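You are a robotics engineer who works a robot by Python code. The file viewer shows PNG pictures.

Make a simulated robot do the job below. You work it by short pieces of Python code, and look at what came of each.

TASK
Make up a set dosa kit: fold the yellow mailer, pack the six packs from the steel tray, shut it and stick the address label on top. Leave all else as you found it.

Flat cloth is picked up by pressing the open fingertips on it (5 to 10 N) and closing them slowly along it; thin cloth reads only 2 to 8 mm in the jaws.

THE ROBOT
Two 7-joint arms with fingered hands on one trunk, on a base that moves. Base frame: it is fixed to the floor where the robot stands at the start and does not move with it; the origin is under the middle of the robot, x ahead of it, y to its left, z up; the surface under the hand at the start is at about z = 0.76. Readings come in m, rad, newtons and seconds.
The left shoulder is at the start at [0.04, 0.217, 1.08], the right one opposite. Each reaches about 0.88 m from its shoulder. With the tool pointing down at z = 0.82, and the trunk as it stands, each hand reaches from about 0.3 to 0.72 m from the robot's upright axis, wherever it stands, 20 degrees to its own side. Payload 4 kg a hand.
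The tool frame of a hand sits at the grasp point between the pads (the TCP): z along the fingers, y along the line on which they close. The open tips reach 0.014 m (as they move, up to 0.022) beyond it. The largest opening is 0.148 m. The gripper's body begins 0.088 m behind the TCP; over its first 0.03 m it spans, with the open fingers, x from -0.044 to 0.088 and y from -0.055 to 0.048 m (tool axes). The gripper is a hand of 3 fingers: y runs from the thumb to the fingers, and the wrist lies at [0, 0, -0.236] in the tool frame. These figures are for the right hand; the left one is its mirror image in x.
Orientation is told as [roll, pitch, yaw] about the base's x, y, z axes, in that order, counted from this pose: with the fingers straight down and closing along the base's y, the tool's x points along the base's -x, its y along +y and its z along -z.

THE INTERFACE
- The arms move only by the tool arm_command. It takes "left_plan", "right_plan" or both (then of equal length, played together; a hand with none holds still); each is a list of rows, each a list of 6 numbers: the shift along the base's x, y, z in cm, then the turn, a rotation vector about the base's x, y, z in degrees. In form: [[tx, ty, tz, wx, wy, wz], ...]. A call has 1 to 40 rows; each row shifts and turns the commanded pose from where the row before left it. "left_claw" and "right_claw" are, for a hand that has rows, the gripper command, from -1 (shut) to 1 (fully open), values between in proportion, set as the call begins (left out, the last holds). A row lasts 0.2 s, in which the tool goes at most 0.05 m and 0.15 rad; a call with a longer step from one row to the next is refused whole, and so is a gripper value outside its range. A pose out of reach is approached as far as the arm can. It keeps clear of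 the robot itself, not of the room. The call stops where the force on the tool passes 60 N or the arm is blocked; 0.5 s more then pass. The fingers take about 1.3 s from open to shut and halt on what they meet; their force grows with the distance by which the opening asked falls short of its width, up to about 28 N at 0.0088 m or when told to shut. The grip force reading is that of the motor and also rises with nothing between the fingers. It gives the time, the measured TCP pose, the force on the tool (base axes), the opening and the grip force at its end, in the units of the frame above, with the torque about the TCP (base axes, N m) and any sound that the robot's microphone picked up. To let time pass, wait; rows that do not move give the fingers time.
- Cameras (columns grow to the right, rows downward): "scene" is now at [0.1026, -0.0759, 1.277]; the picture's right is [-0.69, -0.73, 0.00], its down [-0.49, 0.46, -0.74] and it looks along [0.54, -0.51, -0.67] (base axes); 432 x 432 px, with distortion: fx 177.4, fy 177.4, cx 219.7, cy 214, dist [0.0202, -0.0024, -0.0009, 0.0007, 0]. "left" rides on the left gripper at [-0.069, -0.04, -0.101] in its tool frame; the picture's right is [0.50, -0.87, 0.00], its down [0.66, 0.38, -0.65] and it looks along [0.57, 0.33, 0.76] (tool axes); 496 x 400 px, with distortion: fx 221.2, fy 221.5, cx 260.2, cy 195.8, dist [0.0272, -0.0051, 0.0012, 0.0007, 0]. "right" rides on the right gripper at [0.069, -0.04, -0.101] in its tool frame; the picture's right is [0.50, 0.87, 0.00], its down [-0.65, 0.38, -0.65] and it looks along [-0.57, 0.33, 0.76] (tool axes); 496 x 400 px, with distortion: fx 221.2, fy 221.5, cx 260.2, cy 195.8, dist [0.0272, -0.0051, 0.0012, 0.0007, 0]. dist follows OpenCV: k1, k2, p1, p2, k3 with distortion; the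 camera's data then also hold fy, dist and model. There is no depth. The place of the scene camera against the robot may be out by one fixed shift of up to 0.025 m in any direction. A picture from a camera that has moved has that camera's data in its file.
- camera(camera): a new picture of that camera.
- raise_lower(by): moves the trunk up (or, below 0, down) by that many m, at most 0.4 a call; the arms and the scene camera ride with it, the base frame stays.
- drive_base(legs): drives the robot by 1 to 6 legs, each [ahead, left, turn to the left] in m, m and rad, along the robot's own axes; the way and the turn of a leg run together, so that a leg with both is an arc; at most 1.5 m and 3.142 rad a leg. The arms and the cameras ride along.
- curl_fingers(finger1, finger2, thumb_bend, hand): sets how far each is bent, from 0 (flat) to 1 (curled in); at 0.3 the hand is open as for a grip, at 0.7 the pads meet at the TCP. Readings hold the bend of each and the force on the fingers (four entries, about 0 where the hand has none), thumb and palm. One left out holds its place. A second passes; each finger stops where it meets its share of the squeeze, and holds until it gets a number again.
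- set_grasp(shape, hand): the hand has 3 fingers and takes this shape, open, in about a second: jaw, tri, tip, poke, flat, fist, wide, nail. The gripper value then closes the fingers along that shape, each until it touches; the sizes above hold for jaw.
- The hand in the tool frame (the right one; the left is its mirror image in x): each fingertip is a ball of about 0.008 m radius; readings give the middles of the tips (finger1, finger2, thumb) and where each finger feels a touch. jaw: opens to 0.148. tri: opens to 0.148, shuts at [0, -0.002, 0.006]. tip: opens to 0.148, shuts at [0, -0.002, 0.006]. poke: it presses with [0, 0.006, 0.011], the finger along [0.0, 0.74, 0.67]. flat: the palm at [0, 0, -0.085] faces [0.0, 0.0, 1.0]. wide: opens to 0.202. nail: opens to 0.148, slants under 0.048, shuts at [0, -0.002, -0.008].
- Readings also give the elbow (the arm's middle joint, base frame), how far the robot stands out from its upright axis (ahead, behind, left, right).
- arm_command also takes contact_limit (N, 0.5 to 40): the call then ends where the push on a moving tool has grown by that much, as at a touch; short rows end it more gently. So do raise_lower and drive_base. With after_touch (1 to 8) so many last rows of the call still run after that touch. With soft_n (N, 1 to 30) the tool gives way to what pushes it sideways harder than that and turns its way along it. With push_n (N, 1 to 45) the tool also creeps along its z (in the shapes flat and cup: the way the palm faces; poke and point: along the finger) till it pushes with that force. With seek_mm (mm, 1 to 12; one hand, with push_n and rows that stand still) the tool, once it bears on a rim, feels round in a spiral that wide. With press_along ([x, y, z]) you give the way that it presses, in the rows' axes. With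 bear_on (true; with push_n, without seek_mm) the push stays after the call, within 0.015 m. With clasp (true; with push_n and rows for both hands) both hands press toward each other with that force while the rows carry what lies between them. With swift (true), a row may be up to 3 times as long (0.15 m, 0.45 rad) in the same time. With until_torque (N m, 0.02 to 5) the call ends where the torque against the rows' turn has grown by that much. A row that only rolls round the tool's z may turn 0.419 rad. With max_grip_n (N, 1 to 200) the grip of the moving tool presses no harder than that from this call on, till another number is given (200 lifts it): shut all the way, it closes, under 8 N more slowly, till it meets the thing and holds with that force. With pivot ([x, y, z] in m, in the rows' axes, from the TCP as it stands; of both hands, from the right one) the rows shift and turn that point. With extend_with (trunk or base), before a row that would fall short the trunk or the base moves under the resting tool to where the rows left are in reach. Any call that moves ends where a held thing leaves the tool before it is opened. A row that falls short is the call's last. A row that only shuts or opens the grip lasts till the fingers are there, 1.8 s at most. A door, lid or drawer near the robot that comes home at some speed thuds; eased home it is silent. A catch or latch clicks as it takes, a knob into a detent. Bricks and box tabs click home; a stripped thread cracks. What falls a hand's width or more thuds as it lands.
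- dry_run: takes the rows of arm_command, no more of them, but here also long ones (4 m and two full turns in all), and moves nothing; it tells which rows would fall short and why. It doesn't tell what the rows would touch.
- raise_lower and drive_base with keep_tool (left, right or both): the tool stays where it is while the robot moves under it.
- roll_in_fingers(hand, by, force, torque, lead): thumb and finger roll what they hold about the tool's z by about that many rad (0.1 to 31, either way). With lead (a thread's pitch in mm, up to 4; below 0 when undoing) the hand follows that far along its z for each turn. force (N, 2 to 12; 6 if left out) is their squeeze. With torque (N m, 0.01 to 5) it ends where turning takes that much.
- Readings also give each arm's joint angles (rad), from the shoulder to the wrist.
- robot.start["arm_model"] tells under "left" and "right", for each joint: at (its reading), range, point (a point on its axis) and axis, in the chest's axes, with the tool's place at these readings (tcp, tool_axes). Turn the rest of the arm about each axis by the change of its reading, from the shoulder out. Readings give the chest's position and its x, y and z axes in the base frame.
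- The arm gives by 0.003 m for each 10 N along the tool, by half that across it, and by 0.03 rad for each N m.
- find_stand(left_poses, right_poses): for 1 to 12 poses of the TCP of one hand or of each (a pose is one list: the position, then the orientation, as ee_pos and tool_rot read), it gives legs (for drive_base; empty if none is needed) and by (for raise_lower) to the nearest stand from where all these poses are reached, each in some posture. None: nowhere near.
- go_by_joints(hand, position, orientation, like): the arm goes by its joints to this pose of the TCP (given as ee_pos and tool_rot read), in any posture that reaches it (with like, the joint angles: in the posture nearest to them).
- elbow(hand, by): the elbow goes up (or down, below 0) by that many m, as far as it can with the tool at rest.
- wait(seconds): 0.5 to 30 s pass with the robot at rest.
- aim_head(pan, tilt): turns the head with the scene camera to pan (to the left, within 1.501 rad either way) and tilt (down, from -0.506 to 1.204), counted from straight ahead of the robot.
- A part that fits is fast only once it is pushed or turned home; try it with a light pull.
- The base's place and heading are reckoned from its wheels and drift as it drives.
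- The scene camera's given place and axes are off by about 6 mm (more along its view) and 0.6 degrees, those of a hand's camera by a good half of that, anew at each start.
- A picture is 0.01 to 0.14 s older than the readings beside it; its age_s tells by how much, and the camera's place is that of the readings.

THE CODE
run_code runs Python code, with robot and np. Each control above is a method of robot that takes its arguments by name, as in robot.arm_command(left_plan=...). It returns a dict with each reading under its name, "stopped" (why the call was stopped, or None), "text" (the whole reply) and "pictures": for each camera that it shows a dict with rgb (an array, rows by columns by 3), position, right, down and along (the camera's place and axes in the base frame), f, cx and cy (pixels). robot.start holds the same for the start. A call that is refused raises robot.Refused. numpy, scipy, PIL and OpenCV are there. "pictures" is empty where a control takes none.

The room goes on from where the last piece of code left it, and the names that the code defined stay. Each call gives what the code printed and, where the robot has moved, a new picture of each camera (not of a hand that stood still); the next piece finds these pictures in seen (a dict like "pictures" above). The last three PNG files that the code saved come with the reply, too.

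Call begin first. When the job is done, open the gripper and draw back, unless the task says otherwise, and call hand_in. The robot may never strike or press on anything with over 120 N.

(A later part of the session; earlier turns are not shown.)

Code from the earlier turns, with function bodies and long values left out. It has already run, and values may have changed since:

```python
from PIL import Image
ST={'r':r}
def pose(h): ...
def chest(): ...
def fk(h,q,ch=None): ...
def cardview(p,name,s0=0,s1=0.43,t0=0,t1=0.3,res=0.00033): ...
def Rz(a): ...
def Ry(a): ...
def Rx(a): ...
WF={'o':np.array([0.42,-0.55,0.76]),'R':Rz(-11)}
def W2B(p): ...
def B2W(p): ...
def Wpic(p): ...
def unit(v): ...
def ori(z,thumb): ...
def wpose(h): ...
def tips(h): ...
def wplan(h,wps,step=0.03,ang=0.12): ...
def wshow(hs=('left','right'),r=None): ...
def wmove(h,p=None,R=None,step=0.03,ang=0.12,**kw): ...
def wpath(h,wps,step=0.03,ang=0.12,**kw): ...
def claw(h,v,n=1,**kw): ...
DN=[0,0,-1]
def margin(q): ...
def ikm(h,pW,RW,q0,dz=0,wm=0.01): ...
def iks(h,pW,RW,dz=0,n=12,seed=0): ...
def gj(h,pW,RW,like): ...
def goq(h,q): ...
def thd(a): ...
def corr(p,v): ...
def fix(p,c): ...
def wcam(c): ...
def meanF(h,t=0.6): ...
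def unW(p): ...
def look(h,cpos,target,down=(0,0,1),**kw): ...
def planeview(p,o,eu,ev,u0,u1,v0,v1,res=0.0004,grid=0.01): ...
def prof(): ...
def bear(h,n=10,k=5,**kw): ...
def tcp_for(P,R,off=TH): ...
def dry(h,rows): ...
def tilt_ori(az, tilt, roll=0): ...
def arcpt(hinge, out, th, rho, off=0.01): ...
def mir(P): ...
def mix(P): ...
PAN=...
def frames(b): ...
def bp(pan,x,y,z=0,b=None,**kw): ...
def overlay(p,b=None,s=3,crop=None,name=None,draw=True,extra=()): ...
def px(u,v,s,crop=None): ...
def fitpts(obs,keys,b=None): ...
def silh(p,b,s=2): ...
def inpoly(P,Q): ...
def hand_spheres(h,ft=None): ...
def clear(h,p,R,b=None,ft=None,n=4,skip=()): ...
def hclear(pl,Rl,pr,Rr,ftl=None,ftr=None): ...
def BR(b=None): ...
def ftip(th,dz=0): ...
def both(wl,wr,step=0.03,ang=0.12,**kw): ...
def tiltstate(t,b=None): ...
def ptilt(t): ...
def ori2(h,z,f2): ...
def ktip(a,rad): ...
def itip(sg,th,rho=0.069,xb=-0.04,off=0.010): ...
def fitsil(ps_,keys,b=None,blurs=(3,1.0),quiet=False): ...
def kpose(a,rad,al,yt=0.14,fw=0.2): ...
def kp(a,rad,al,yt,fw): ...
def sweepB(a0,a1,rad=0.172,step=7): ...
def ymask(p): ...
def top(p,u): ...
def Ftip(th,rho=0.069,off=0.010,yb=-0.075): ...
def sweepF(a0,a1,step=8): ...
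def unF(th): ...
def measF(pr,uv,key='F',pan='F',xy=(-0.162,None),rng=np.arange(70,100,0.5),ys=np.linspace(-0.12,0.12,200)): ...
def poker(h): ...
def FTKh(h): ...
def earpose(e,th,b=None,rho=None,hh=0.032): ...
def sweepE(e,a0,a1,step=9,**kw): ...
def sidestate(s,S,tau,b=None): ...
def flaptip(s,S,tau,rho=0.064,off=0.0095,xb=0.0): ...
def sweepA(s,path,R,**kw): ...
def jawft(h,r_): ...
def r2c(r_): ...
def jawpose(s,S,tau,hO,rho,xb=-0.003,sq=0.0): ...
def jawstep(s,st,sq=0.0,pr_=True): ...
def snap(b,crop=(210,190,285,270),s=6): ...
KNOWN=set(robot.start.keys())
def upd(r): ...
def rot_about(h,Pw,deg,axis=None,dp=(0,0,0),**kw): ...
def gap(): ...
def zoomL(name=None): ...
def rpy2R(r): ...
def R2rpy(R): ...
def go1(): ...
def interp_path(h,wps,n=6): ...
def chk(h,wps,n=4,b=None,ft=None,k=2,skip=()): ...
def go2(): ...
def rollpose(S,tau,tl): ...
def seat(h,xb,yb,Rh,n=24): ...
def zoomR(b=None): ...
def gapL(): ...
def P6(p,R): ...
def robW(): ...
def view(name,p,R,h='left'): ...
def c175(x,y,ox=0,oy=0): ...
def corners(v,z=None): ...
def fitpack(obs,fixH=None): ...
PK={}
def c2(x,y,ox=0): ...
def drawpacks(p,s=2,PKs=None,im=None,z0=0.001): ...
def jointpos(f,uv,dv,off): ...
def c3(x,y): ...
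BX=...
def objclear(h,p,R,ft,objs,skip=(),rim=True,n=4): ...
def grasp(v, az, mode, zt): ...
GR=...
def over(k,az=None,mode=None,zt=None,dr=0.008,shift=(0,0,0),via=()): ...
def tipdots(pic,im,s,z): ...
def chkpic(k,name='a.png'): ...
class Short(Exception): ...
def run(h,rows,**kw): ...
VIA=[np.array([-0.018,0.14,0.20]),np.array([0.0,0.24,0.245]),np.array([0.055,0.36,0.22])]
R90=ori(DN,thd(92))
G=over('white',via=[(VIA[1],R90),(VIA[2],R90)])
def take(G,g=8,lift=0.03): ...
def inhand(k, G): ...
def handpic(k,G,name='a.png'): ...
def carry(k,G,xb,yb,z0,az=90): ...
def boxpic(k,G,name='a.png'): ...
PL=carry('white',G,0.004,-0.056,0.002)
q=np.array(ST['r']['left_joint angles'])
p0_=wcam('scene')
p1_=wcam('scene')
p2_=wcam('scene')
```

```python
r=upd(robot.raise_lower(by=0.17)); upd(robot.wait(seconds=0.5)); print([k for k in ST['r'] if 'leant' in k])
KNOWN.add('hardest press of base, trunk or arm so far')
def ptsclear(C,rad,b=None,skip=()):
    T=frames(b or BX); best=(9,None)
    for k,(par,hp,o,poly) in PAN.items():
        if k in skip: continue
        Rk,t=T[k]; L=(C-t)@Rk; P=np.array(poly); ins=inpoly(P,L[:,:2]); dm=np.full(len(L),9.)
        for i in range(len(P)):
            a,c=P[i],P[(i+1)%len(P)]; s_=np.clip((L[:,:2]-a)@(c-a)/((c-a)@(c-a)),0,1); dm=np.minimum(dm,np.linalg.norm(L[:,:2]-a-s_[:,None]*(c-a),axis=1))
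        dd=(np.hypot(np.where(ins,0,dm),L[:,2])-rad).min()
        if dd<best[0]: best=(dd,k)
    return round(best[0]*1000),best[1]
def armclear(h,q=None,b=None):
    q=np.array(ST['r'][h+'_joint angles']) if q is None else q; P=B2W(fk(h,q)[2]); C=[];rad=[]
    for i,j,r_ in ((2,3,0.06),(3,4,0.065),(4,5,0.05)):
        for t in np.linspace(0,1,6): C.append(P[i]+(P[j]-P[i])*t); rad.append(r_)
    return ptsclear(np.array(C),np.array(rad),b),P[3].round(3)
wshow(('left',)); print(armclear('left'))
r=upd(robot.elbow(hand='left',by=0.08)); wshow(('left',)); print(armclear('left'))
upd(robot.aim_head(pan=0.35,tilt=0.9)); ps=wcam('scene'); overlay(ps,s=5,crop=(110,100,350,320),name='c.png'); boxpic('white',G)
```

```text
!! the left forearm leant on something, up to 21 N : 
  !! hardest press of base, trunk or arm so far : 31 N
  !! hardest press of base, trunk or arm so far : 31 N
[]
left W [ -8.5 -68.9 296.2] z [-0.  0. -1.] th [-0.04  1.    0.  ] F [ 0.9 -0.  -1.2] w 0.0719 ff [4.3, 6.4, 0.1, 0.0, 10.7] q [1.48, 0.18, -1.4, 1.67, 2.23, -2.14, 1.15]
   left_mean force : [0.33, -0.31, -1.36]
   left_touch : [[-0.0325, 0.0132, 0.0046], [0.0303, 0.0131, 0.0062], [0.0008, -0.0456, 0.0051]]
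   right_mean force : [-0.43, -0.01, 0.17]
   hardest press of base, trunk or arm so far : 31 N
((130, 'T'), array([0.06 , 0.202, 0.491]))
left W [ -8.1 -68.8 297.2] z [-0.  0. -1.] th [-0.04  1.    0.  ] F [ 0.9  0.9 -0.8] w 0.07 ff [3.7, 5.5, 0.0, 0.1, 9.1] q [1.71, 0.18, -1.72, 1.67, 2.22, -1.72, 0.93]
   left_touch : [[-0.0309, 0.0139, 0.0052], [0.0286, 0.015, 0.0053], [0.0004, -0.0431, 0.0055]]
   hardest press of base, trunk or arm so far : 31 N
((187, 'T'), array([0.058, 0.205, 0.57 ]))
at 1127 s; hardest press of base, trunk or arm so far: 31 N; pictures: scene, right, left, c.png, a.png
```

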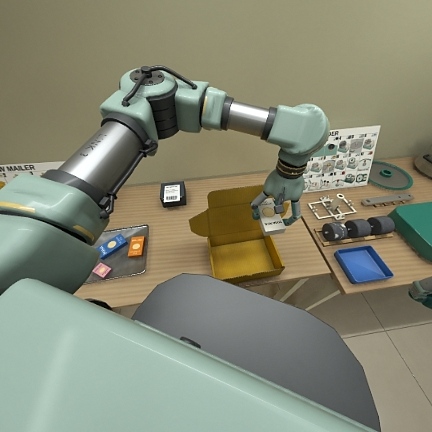

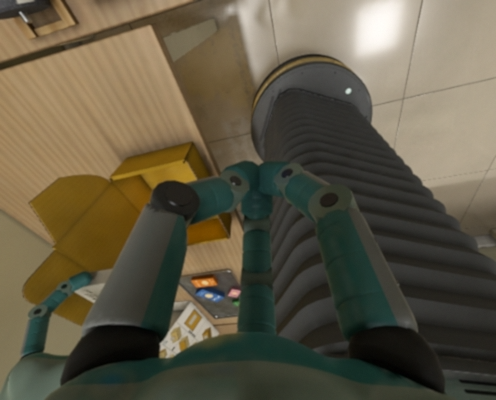

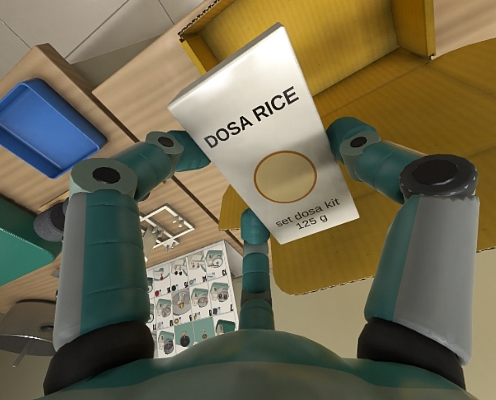

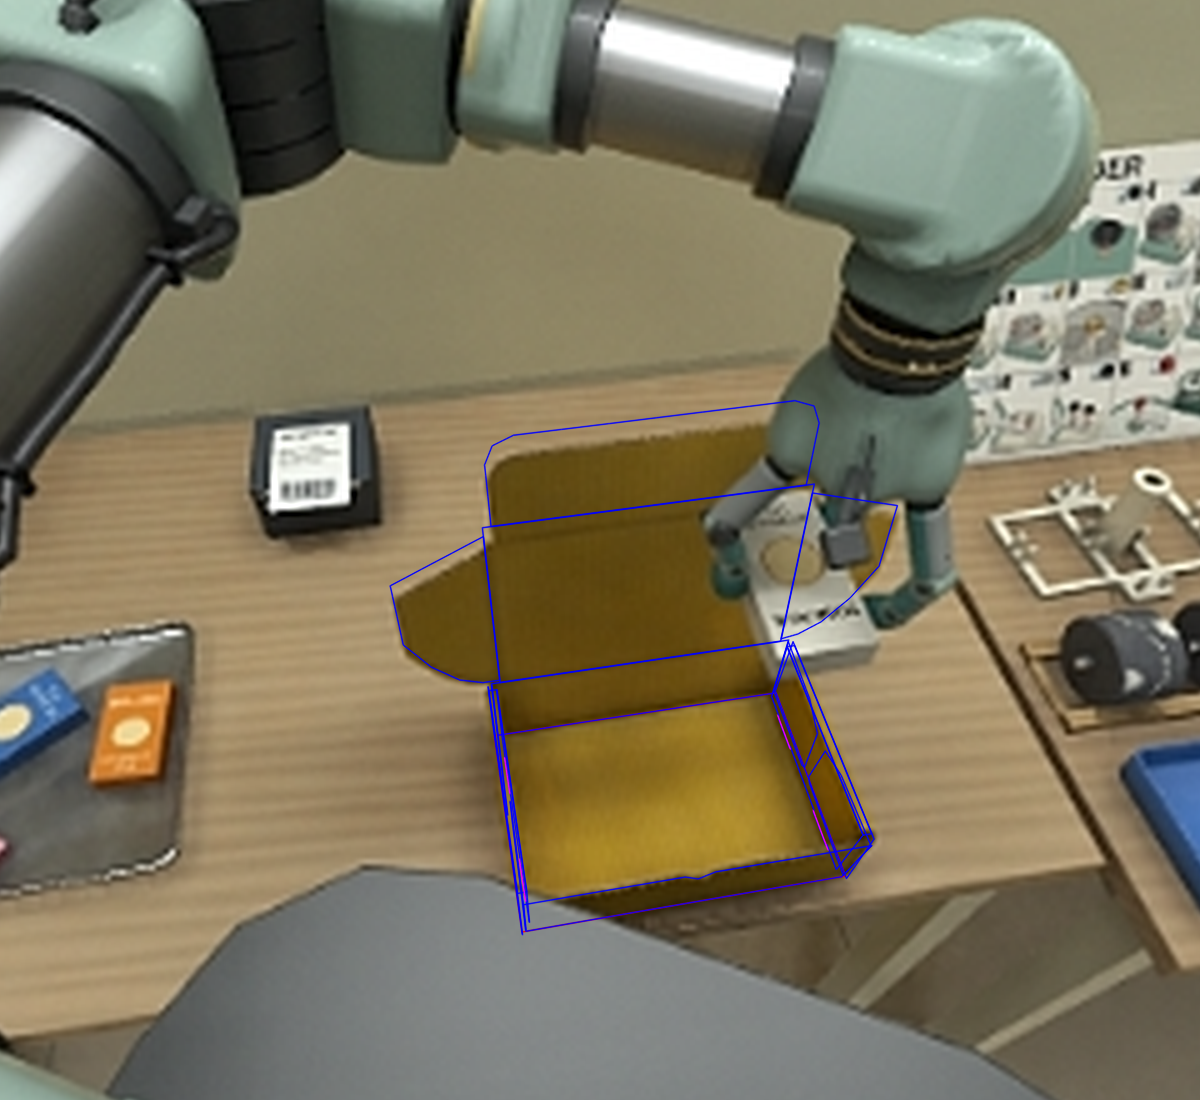

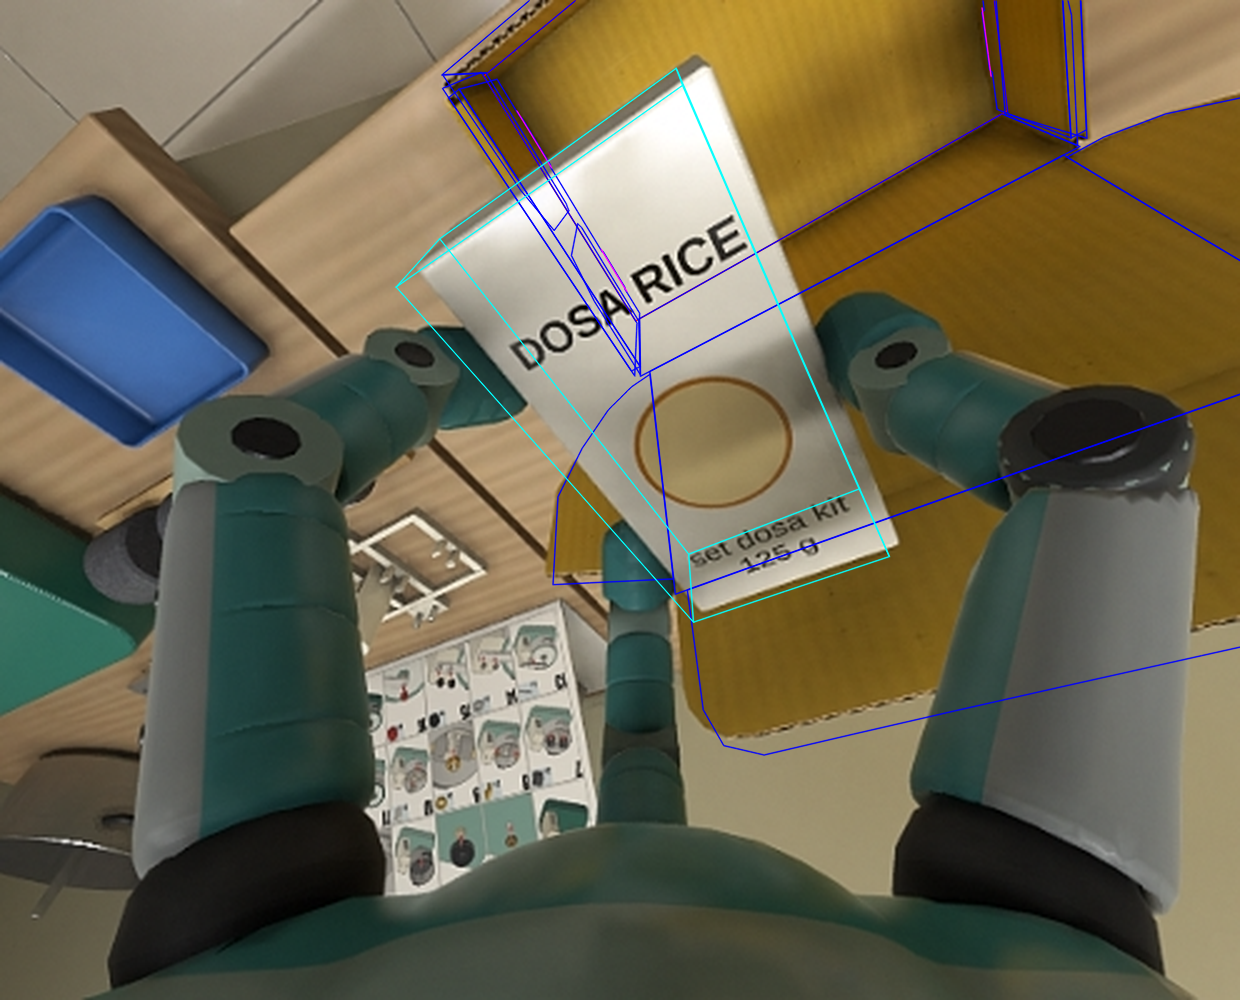

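```python
pl=wcam('left')
def c25(x,y): return ((x+0.5)/2.5-0.5,(y+0.5)/2.5-0.5)
def cs(x,y,s,u0,v0): return ((x+0.5)/s-0.5+u0,(y+0.5)/s-0.5+v0)
BX=fitpts([(pl,'wR',(0.297,-0.187),c25(546,575)),(pl,'T',(0.396,-0.104),c25(705,730)),(ps,'lid',(0.328,0.118),cs(490,543,5,110,100)),(ps,'wL',(0.297,0.187),cs(396,598,5,110,100)),(ps,'T',(0.396,0.104),cs(495,464,5,110,100))],['lid','T','wL'])
BX['wL']=float(np.clip(BX['wL'],0,12))
pp,Rp=PL
print(clear('left',pp,Rp,ft=jawft('left',0.054),skip=('base',),n=8))
for z in (0.22,0.16,0.12):
    wmove('left',np.r_[pp[:2],z],Rp,step=0.025); print(z,armclear('left'),ST['r']['left_finger forces'])
q,e,_=ikm('left',pp,Rp,np.array(ST['r']['left_joint angles']),wm=0.0001); print(q.round(2),e,armclear('left',q))
boxpic('white',G)
```

```text
{'lid': -1.6, 'T': 5.6, 'wL': 14.5} res [-1.2  0.8 -0.4  0.4 -1.3 -1.3 -0.7  0.3  0.7 -0.3]
f1p-IR:7 f2p-IR:7 f1p-sR:9 f2p-sR:9 f1m-IR:10 f1p-eFR:10 f2m-IR:10 f2p-eBR:10
0.22 ((117, 'T'), array([0.061, 0.204, 0.514])) [4.3, 7.0, 0.1, 0.0, 11.2, 0.1]
0.16 ((67, 'T'), array([0.055, 0.2  , 0.469])) [4.5, 6.8, 0.1, 0.1, 11.2, 0.0]
0.12 ((36, 'T'), array([0.049, 0.199, 0.44 ])) [4.5, 6.8, 0.0, 0.1, 11.3, 0.0]
[ 1.13  0.1  -1.77  1.29  1.62 -1.46  0.65] 1.2603401838631638e-06 ((-8, 'T'), array([0.015, 0.192, 0.363]))
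at 1131 s; hardest press of base, trunk or arm so far: 31 N; pictures: scene, left, a.png
```

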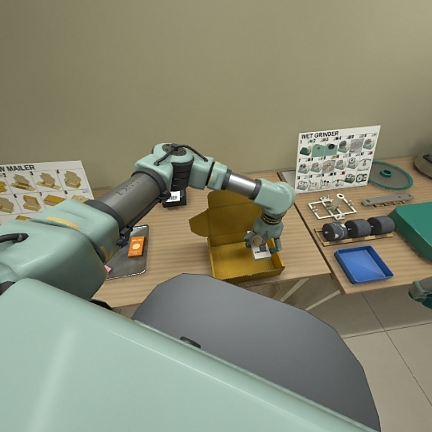

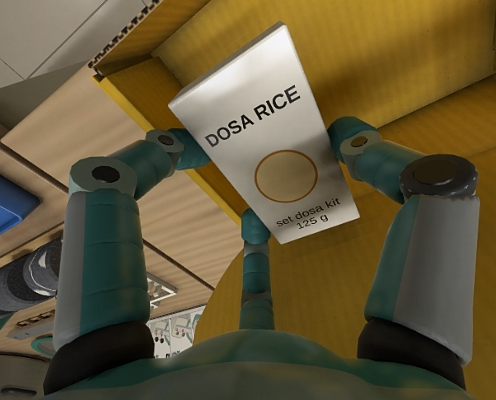

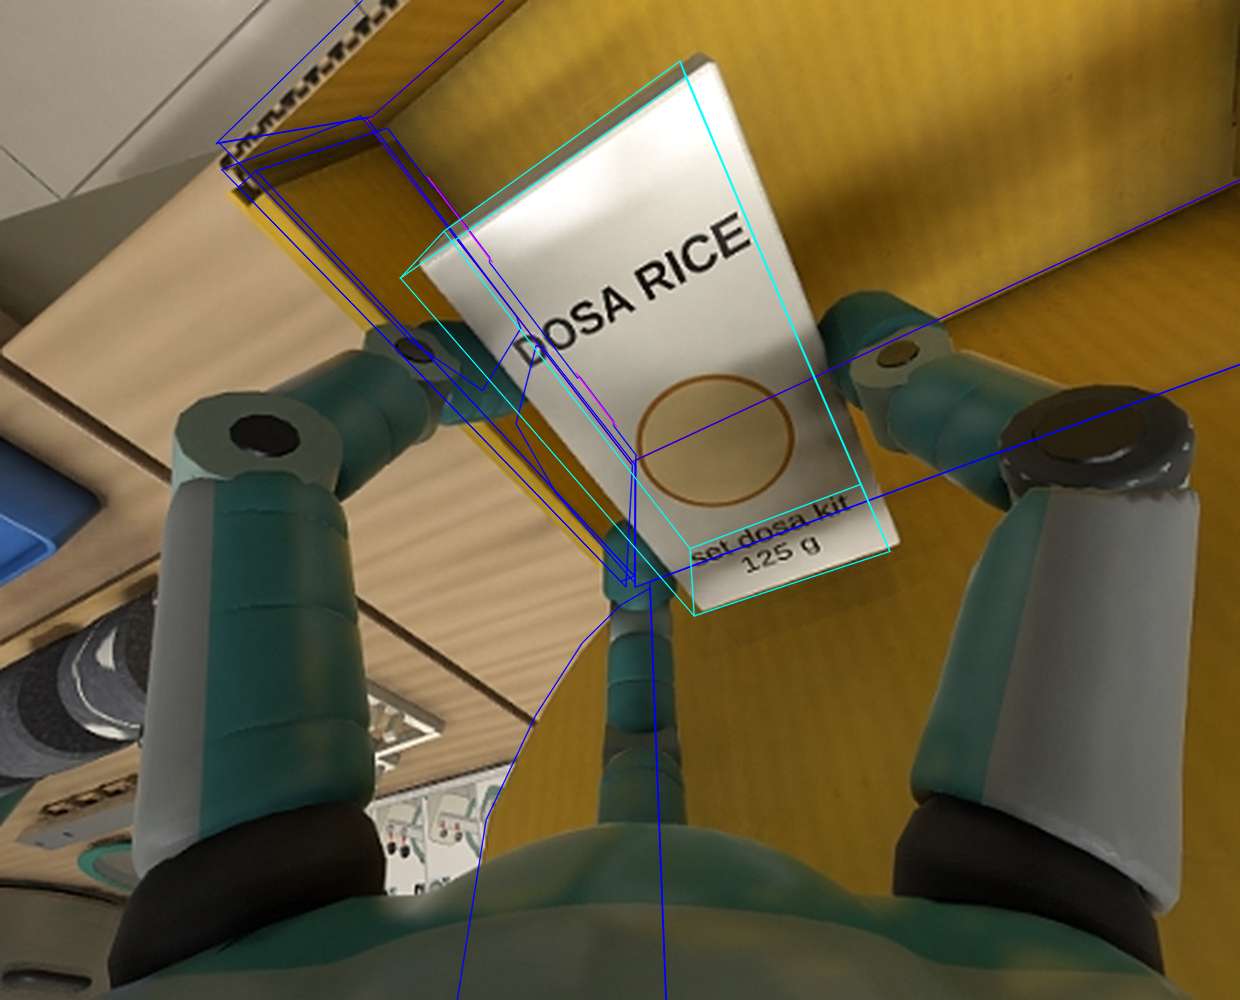

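```python
def down_checked(pp,Rp,zs,need=35):
    for z in zs:
        c,e=armclear('left')
        if c[0]<need+20:
            upd(robot.elbow(hand='left',by=0.07)); c2_,e=armclear('left'); print('  elbow up',c,'->',c2_,e)
        r=wmove('left',np.r_[pp[:2],z],Rp,step=0.012 if z>pp[2]+0.01 else 0.004,contact_limit=2.5)
        print(round(z,3),armclear('left'),(wpose('left')[0]*1000).round(1),(WF['R'].T@np.array(r['left_contact_force'])).round(1))
        if r['stopped']: return r
upd(robot.elbow(hand='left',by=0.12)); print(armclear('left'),ST['r']['left_joint angles'])
down_checked(pp,Rp,(0.09,0.06,0.04)); boxpic('white',G)
```

```text
((57, 'T'), array([0.024, 0.132, 0.556])) [1.723, -0.054, -2.396, 1.538, 2.051, -0.869, 0.572]
0.09 ((48, 'T'), array([0.028, 0.136, 0.521])) [ -7.1 -66.6  91.1] [-0.6  0.7 -1.7]
  !! left hand out of reach, approached as far as the arm can : row 1
  elbow up (48, 'T') -> (48, 'T') [0.008 0.109 0.547]
0.06 ((42, 'T'), array([0.012, 0.113, 0.513])) [ -6.7 -66.   60.2] [-0.5  0.5 -1.2]
  !! left hand out of reach, approached as far as the arm can : row 1
  elbow up (42, 'T') -> (45, 'T') [0.008 0.108 0.517]
0.04 ((38, 'T'), array([0.011, 0.11 , 0.496])) [ -7.4 -67.9  39.9] [ 0.1  0.6 -1.2]
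at 1140 s; hardest press of base, trunk or arm so far: 31 N; pictures: scene, left, a.png
```

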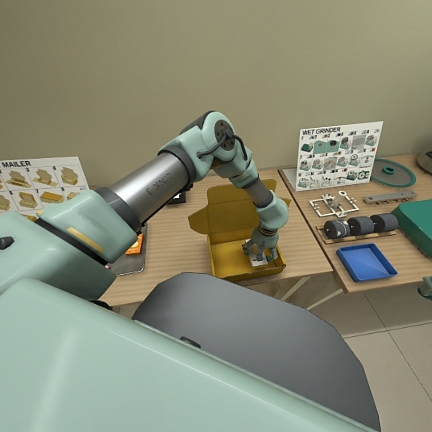

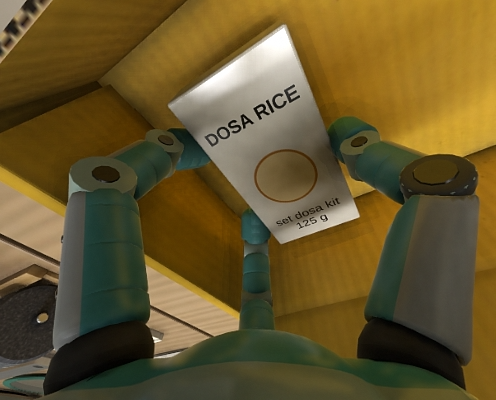

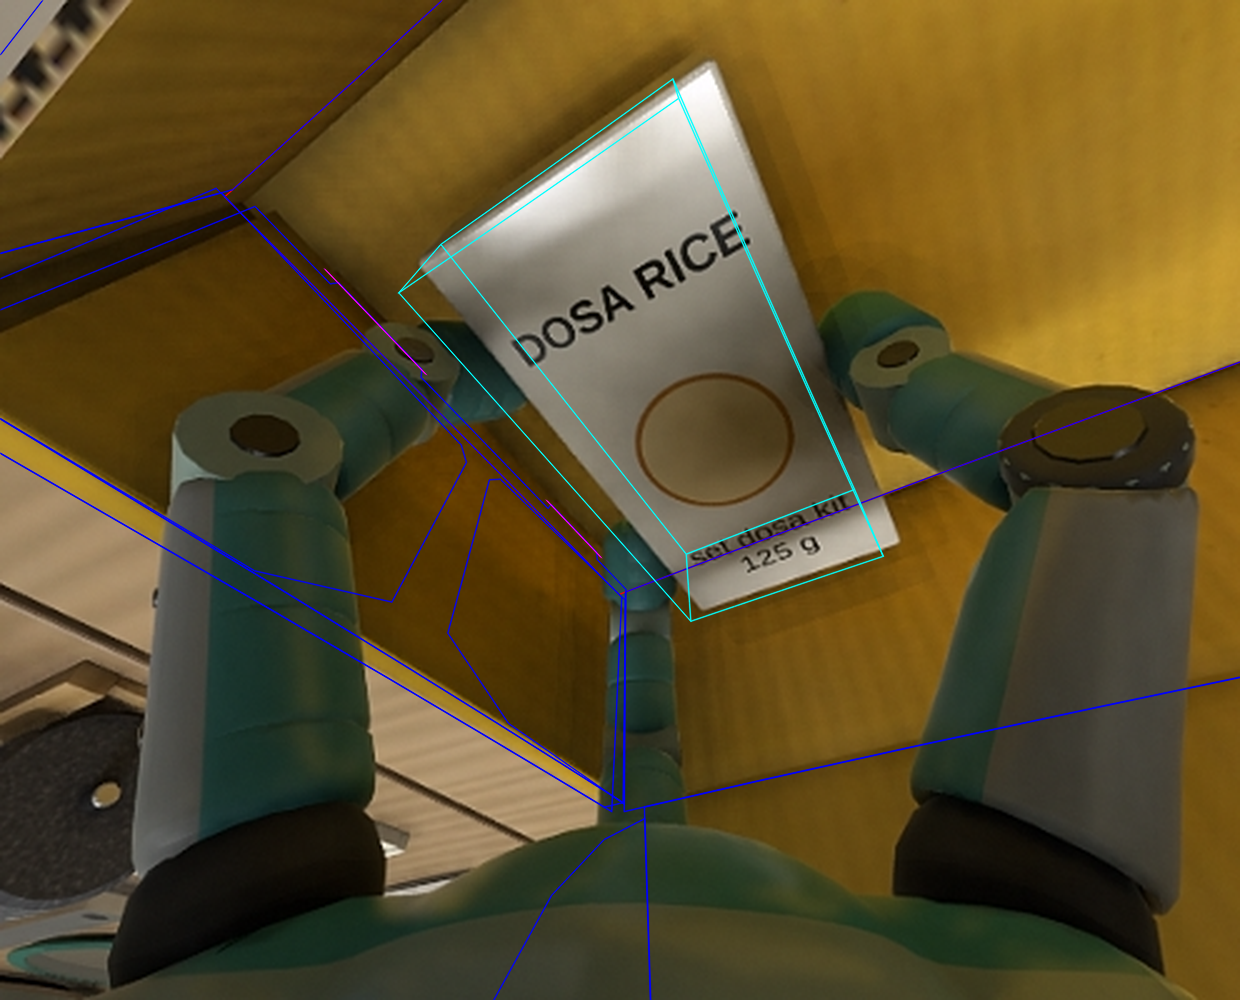

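```python
def setdown(pp,Rp,r_,extra=0.005):
    r=wmove('left',pp-[0,0,0.004],Rp,step=0.003,contact_limit=2.0)
    print('down at',(wpose('left')[0]*1000).round(1),'plan',(pp*1000).round(1),meanF('left',0.5).round(1),armclear('left'))
    claw('left',r2c(r_+extra+0.002),n=4); upd(robot.wait(seconds=0.5)); print('open',np.linalg.norm(np.array(ST['r']['left_fingertips'])[:,:2],axis=1).round(4),ST['r']['left_finger forces'])
    pic=wcam('left'); p=wpose('left')[0]
    wmove('left',p+[0,0,0.03],Rp,step=0.008,contact_limit=3); wmove('left',np.r_[p[:2],0.15],Rp,step=0.02); print(armclear('left'))
    return pic
pic=setdown(pp,Rp,G[2])
c=bp('base',0.004,-0.051,0); INB={'white':np.r_[c[:2],BX['yaw'],PK['white'][3:5],PK['white'][5]+0.001]}
pl=wcam('left'); Image.fromarray(drawpacks(pl,2.5,INB,im=overlay(pl,s=2.5),z0=0.002)).save('a.png')
```

```text
!! STOP stopped in row 7 (left hand): the force on the tool changed by as much as was asked; the commanded pose now li
down at [ -7.9 -65.3  23.8] plan [ -7.2 -66.7  25. ] [0.8 0.  0.5] ((26, 'T'), array([0.023, 0.135, 0.458]))
open [0.0543 0.0557 0.0562] [0.0, 0.0, 0.1, 0.1, 0.1, 0.0]
((77, 'T'), array([0.045, 0.168, 0.536]))
at 1148 s; hardest press of base, trunk or arm so far: 31 N; pictures: scene, left, a.png
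```

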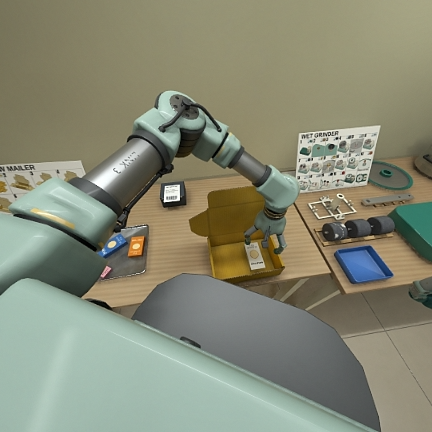

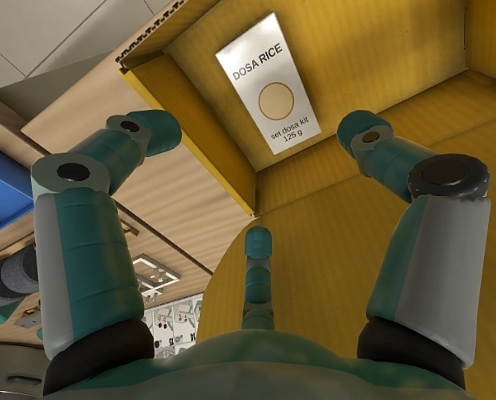

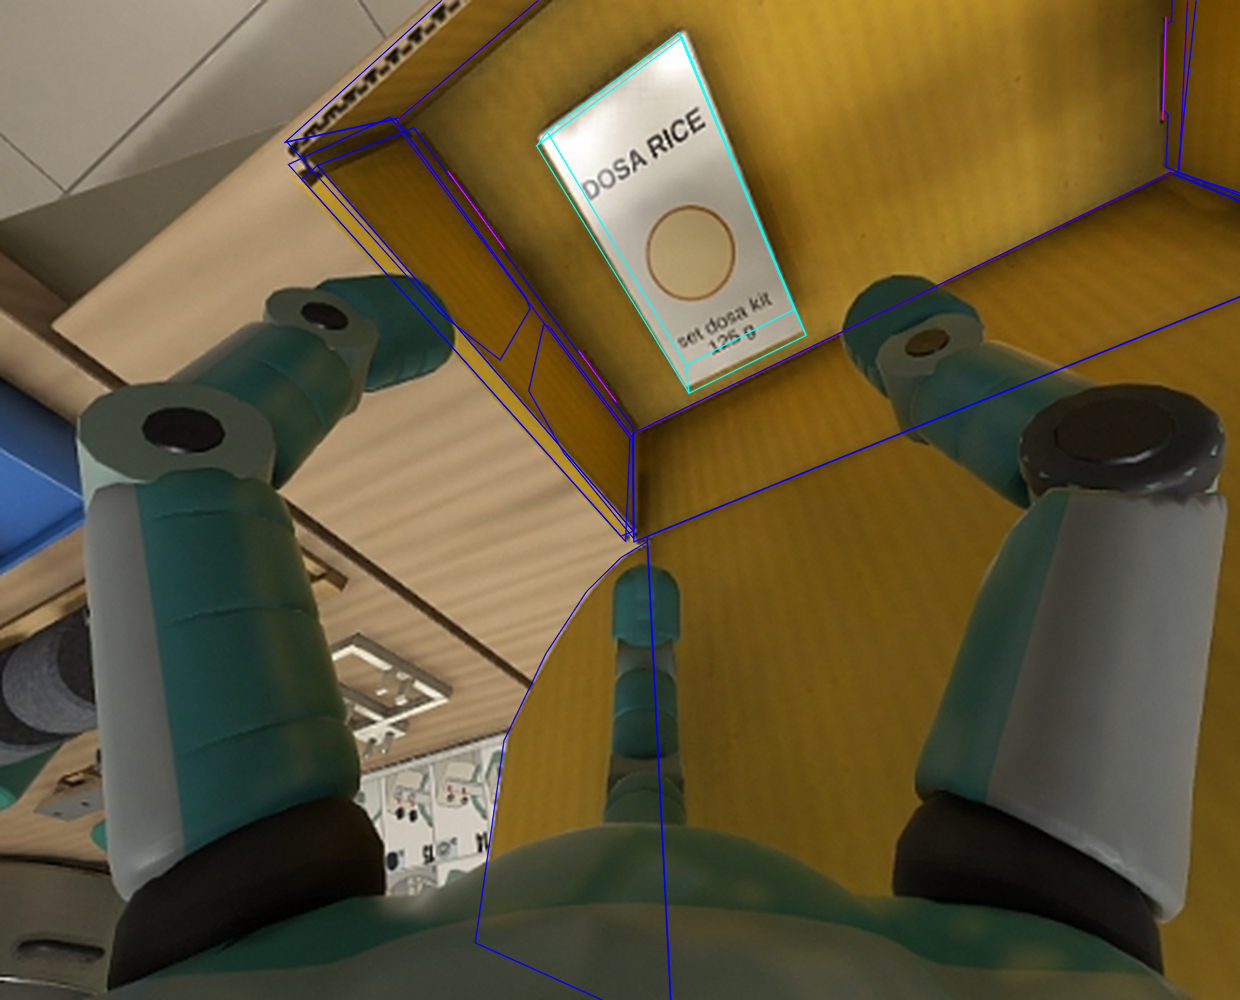

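```python
VIA=[np.array([-0.018,0.12,0.22]),np.array([0.005,0.215,0.27]),np.array([0.05,0.35,0.26])]
for a,c in zip([np.array([-0.012,0.03,0.18])]+VIA[:-1],VIA):
    for t in (0.33,0.66,1): print(clear('left',a+(c-a)*t,R90,ft=jawft('left',0.057),n=1),end=' | ')
print()
PK.pop('white',None) if False else None
p_,R_,r_,off=grasp(PK['blue'],*GR['blue']); p=wpose('left')[0]
OUT=[(np.r_[p[:2],0.2],R90),(VIA[0],R90),(VIA[1],R90),(VIA[2],R90)]
ok=dry('left',wplan('left',OUT+[(np.r_[p_[:2],0.13],R_),(p_,R_)],step=0.045,ang=0.14))
def seg_path(wps,step=0.03,ang=0.12,minc=20,**kw):
    for w in wps:
        wpath('left',[w],step=step,ang=ang,**kw); c,e=armclear('left'); print('   ',(wpose('left')[0]*1000).round(),c,e)
        if c[0]<minc or any('leant' in k for k in ST['r']): raise Short('arm near')
if ok:
    seg_path(OUT); G=over('blue'); chkpic('blue'); wshow(('left',))
```

```text
f2p-lid:28 | f2p-T:30 | f2p-T:30 | f2p-T:22 | f2T-wL:25 | f2T-wL:39 | f2T-wL:54 | f2T-wL:91 | f2T-wL:135 | 
33 every row is in reach
    [-11. -65. 200.] (109, 'T') [0.045 0.176 0.571]
    [-18. 119. 222.] (129, 'T') [0.076 0.34  0.608]
    [  4. 214. 269.] (189, 'T') [0.047 0.474 0.61 ]
    [ 51. 352. 260.] (259, 'T') [-0.045  0.615  0.54 ]
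pose err [-0.  -1.7 25. ] r [0.0558 0.0552 0.0562] 0.0478
left W [130.8 551.5  46. ] z [-0. -0. -1.] th [-0.8  -0.61  0.  ] F [ 0.6 -0.4  0.9] w 0.0962 ff [0.1, 0.0, 0.0, 0.1, 0.0] q [1.38, 1.42, -2.2, 1.47, 1.86, -0.87, 1.38]
   left joints allow a turn about the tool's z of : [4.363, -1.571]
   hardest press of base, trunk or arm so far : 31 N
at 1161 s; hardest press of base, trunk or arm so far: 31 N; pictures: scene, left, a.png
```

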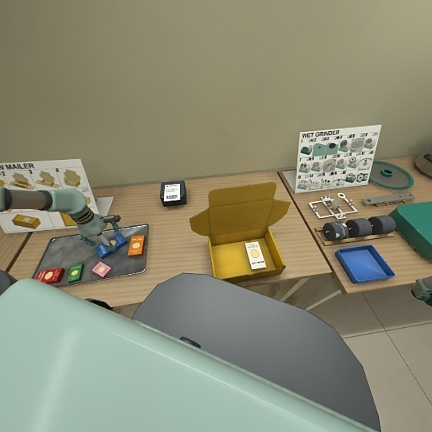

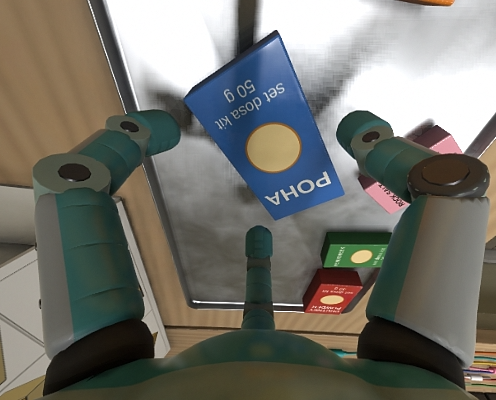

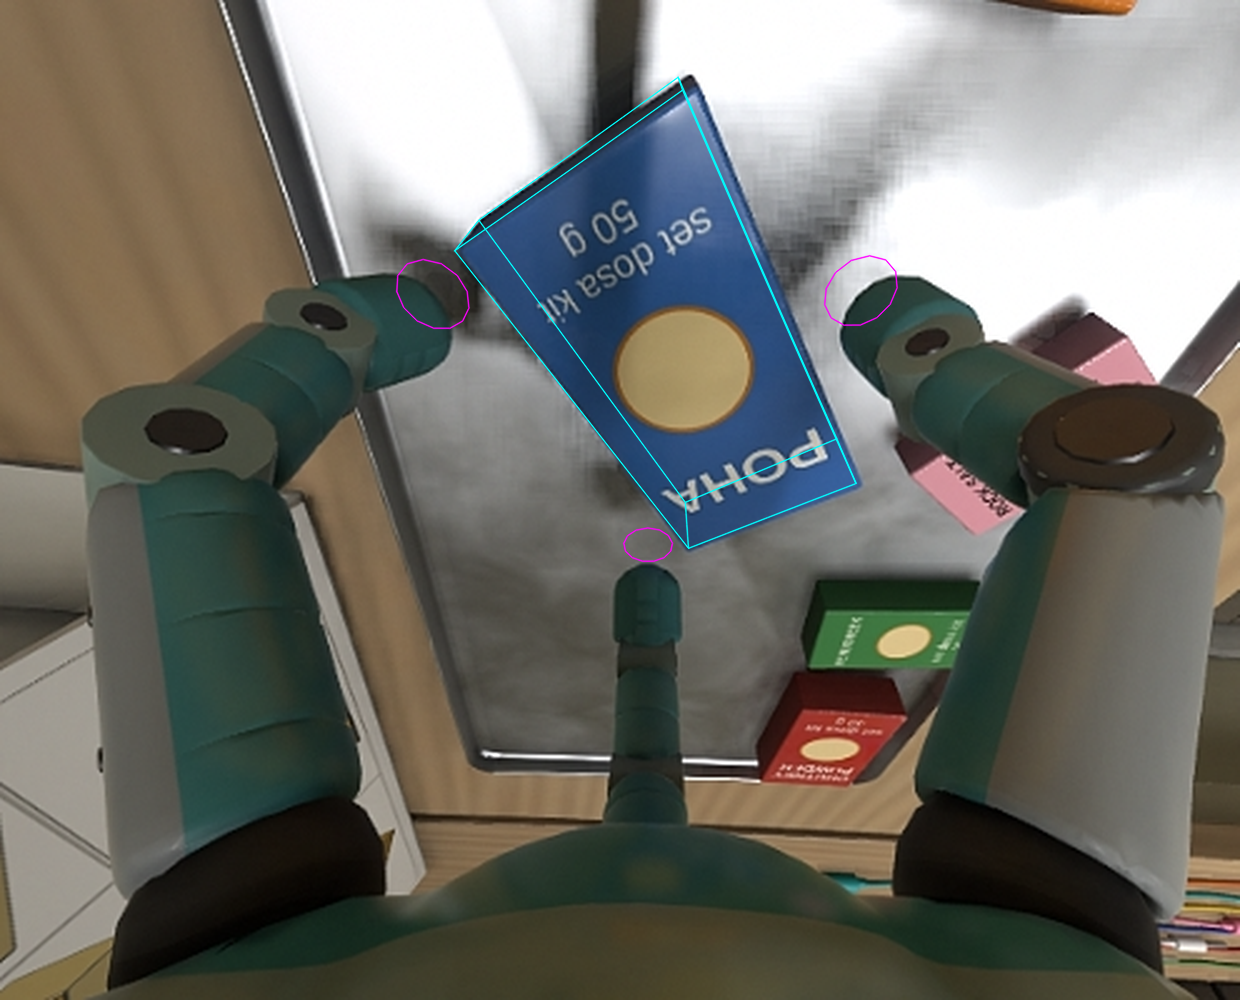

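```python
def carry(k,G,xb,yb,z0,az=90):
    p_,R_,r_,off=G; t=np.array(thd(az+BX['yaw'])); c=bp('base',xb,yb,0); pp=np.r_[c[:2]-off*t[:2],p_[2]-0.001+z0]; Rp=ori(DN,t)
    p,R=wpose('left')
    seg_path([(np.r_[p[:2],0.13],R),(VIA[2],Rp),(VIA[1],Rp),(VIA[0],Rp),(np.r_[pp[:2],0.2],Rp),(np.r_[pp[:2],0.13],Rp)],step=0.028,ang=0.1)
    print('ff',ST['r']['left_finger forces'],'clear at place',clear('left',pp,Rp,ft=jawft('left',r_+0.007),skip=('base',)),'|',objclear('left',pp,Rp,jawft('left',r_+0.007),INB,rim=False))
    return pp,Rp
if take(G,g=6):
    handpic('blue',G,'b.png'); PL=carry('blue',G,0.004,0.041,0.002); boxpic('blue',G)
```

```text
closed r [0.038  0.0364 0.0501] ff [3.9, 4.3, 0.1, 0.0, 8.1, 0.0] F [-0.1 -0.  -0. ]
lifted r [0.038  0.0364 0.0501] ff [3.8, 4.3, 0.1, 0.1, 8.1, 0.1] F [-0.04 -0.09 -0.41]
    [129. 555. 131.] (353, 'wL') [-0.095  0.653  0.507]
    [ 51. 349. 262.] (259, 'T') [-0.043  0.615  0.524]
    [  5. 213. 270.] (189, 'T') [0.05  0.493 0.527]
    [-18. 123. 218.] (127, 'T') [0.082 0.382 0.495]
    [-10.  30. 202.] (98, 'T') [0.081 0.293 0.484]
    [-11.  32. 130.] (45, 'T') [0.071 0.293 0.43 ]
ff [3.8, 4.3, 0.1, 0.0, 8.1, 0.0] clear at place f1T-table:8 thp-IL:12 f2p-B:13 f2p-lid:15 | f2m-white:13
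at 1181 s; hardest press of base, trunk or arm so far: 31 N; pictures: scene, left, b.png, a.png
```

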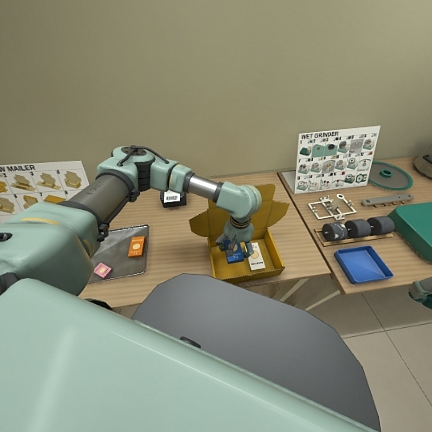

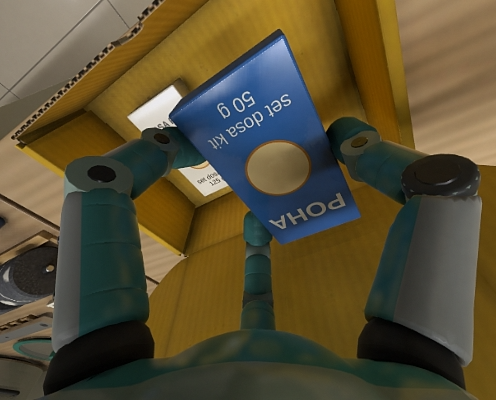

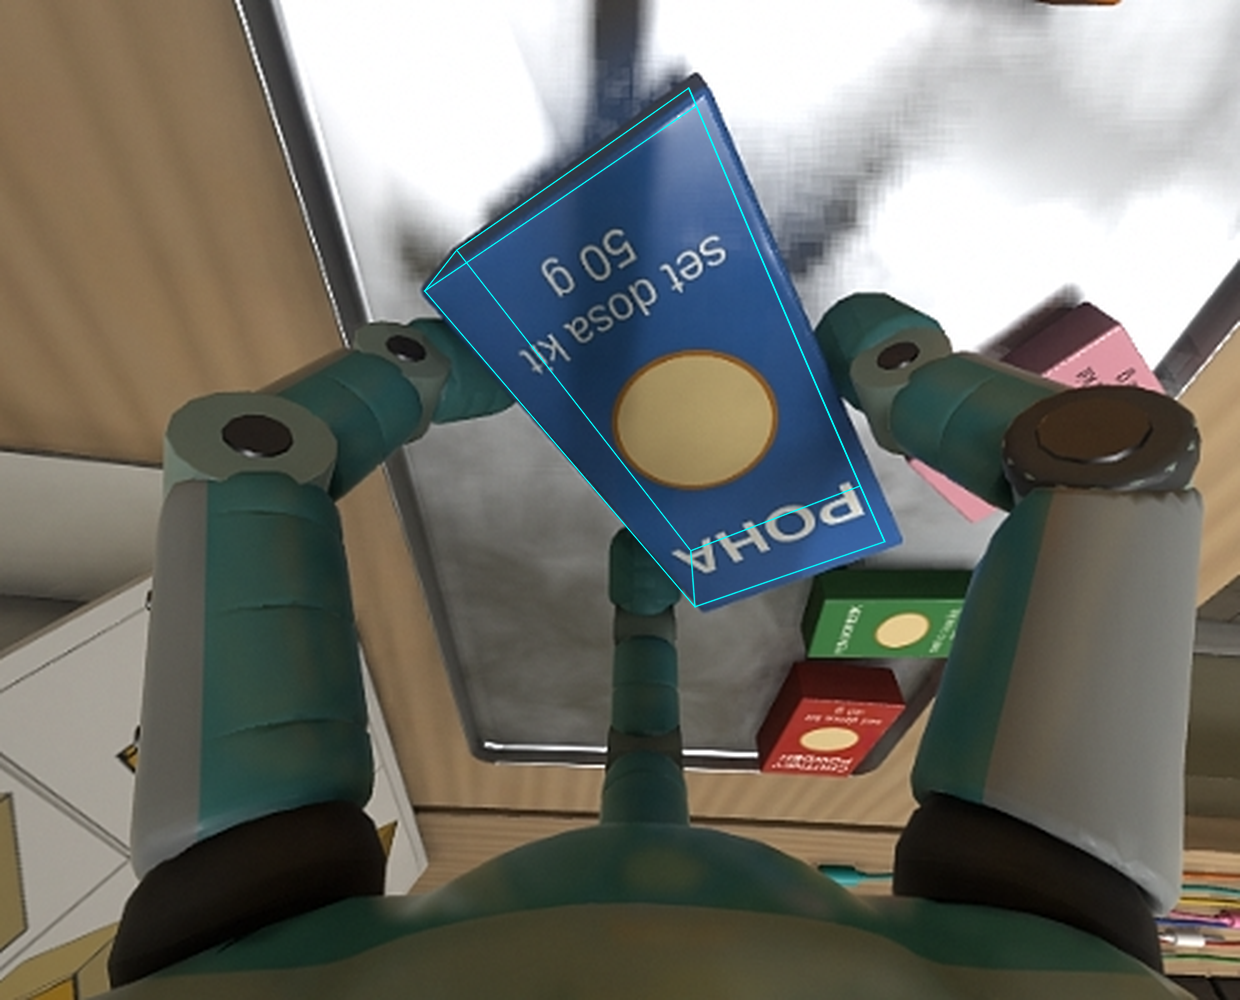

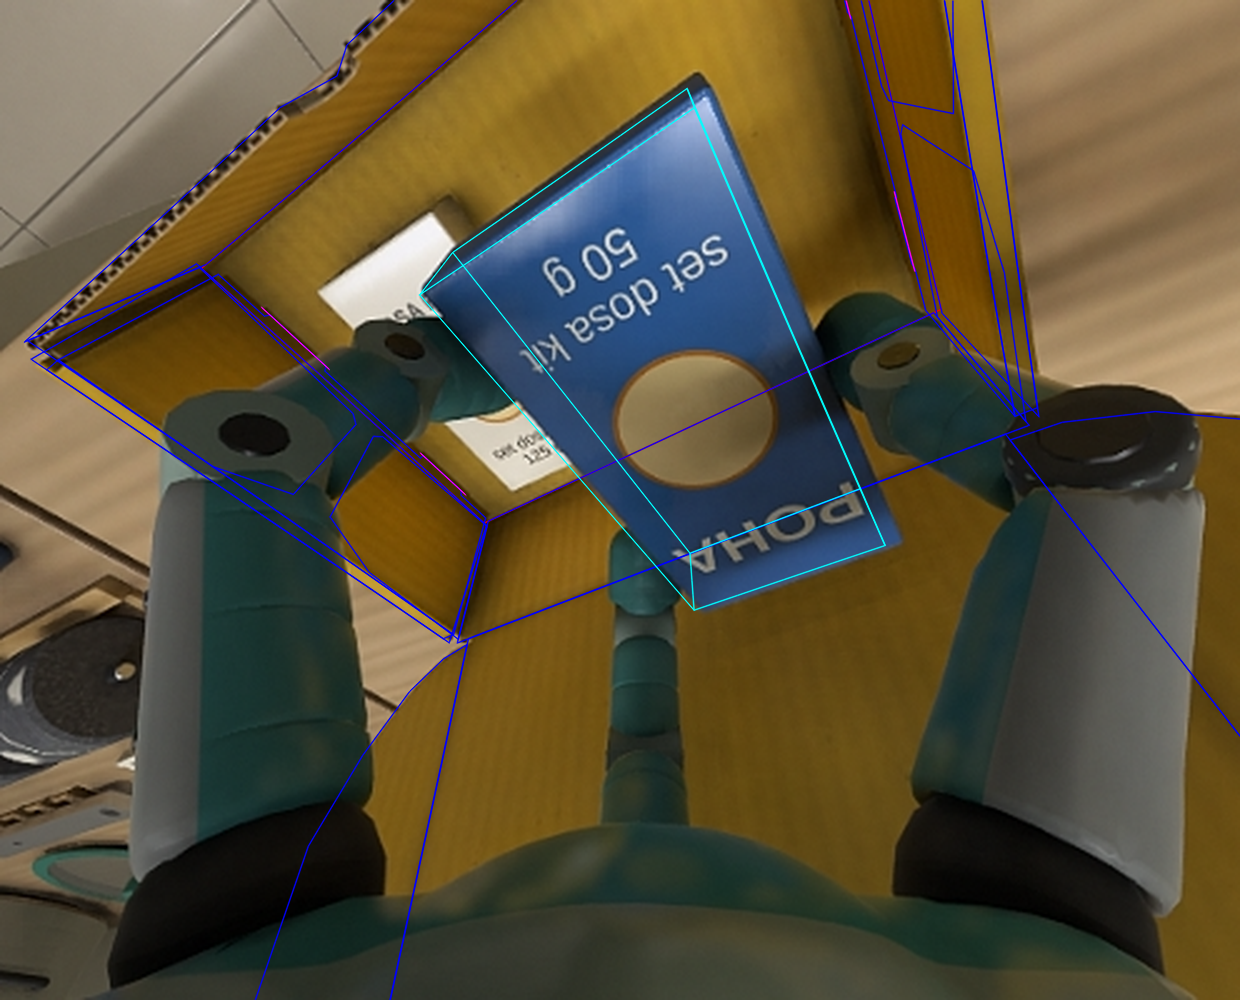

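```python
def lower(pp,Rp,zs):
    for i,z in enumerate(zs):
        c,e=armclear('left')
        if c[0]<50:
            upd(robot.elbow(hand='left',by=0.13 if i==0 else 0.05)); c2_,e=armclear('left'); print('  elbow up',c,'->',c2_,e)
            if c2_[0]<25: raise Short('arm near')
        r=wmove('left',np.r_[pp[:2],z],Rp,step=0.012,contact_limit=2.5)
        print(round(z,3),armclear('left'),(wpose('left')[0]*1000).round(1),(WF['R'].T@np.array(r['left_contact_force'])).round(1))
        if r['stopped']: raise Short('touch')
pp,Rp=PL
lower(pp,Rp,(0.095,0.06,pp[2]+0.008))
pic=setdown(pp,Rp,G[2])
c=bp('base',0.004,0.044,0); INB['blue']=np.r_[c[:2],BX['yaw'],PK['blue'][3:5],PK['blue'][5]+0.001]
pl=wcam('left'); Image.fromarray(drawpacks(pl,2.5,INB,im=overlay(pl,s=2.5),z0=0.002)).save('a.png')
```

```text
elbow up (45, 'T') -> (62, 'T') [0.066 0.219 0.562]
0.095 ((42, 'T'), array([0.07 , 0.226, 0.517])) [-9.6 29.6 94.8] [-0.  -0.3 -1. ]
  elbow up (42, 'T') -> (47, 'T') [0.051 0.183 0.561]
0.06 ((32, 'T'), array([0.057, 0.191, 0.518])) [-9.9 30.3 59.8] [ 0.2 -0.2  0.2]
  !! left hand out of reach, approached as far as the arm can : row 1
  elbow up (32, 'T') -> (33, 'T') [0.055 0.185 0.524]
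0.03 ((18, 'T'), array([0.057, 0.196, 0.485])) [-10.   29.1  29.7] [-0.4  0.7 -1.3]
down at [-10.7  32.1  18.3] plan [-10.5  30.4  22. ] [-0.   0.1  0.9] ((11, 'T'), array([0.058, 0.219, 0.456]))
open [0.054  0.0535 0.0538] [0.0, 0.0, 0.0, 0.1, 0.0, 0.0]
((71, 'T'), array([0.076, 0.248, 0.542]))
at 1198 s; hardest press of base, trunk or arm so far: 31 N; pictures: scene, left, a.png
```

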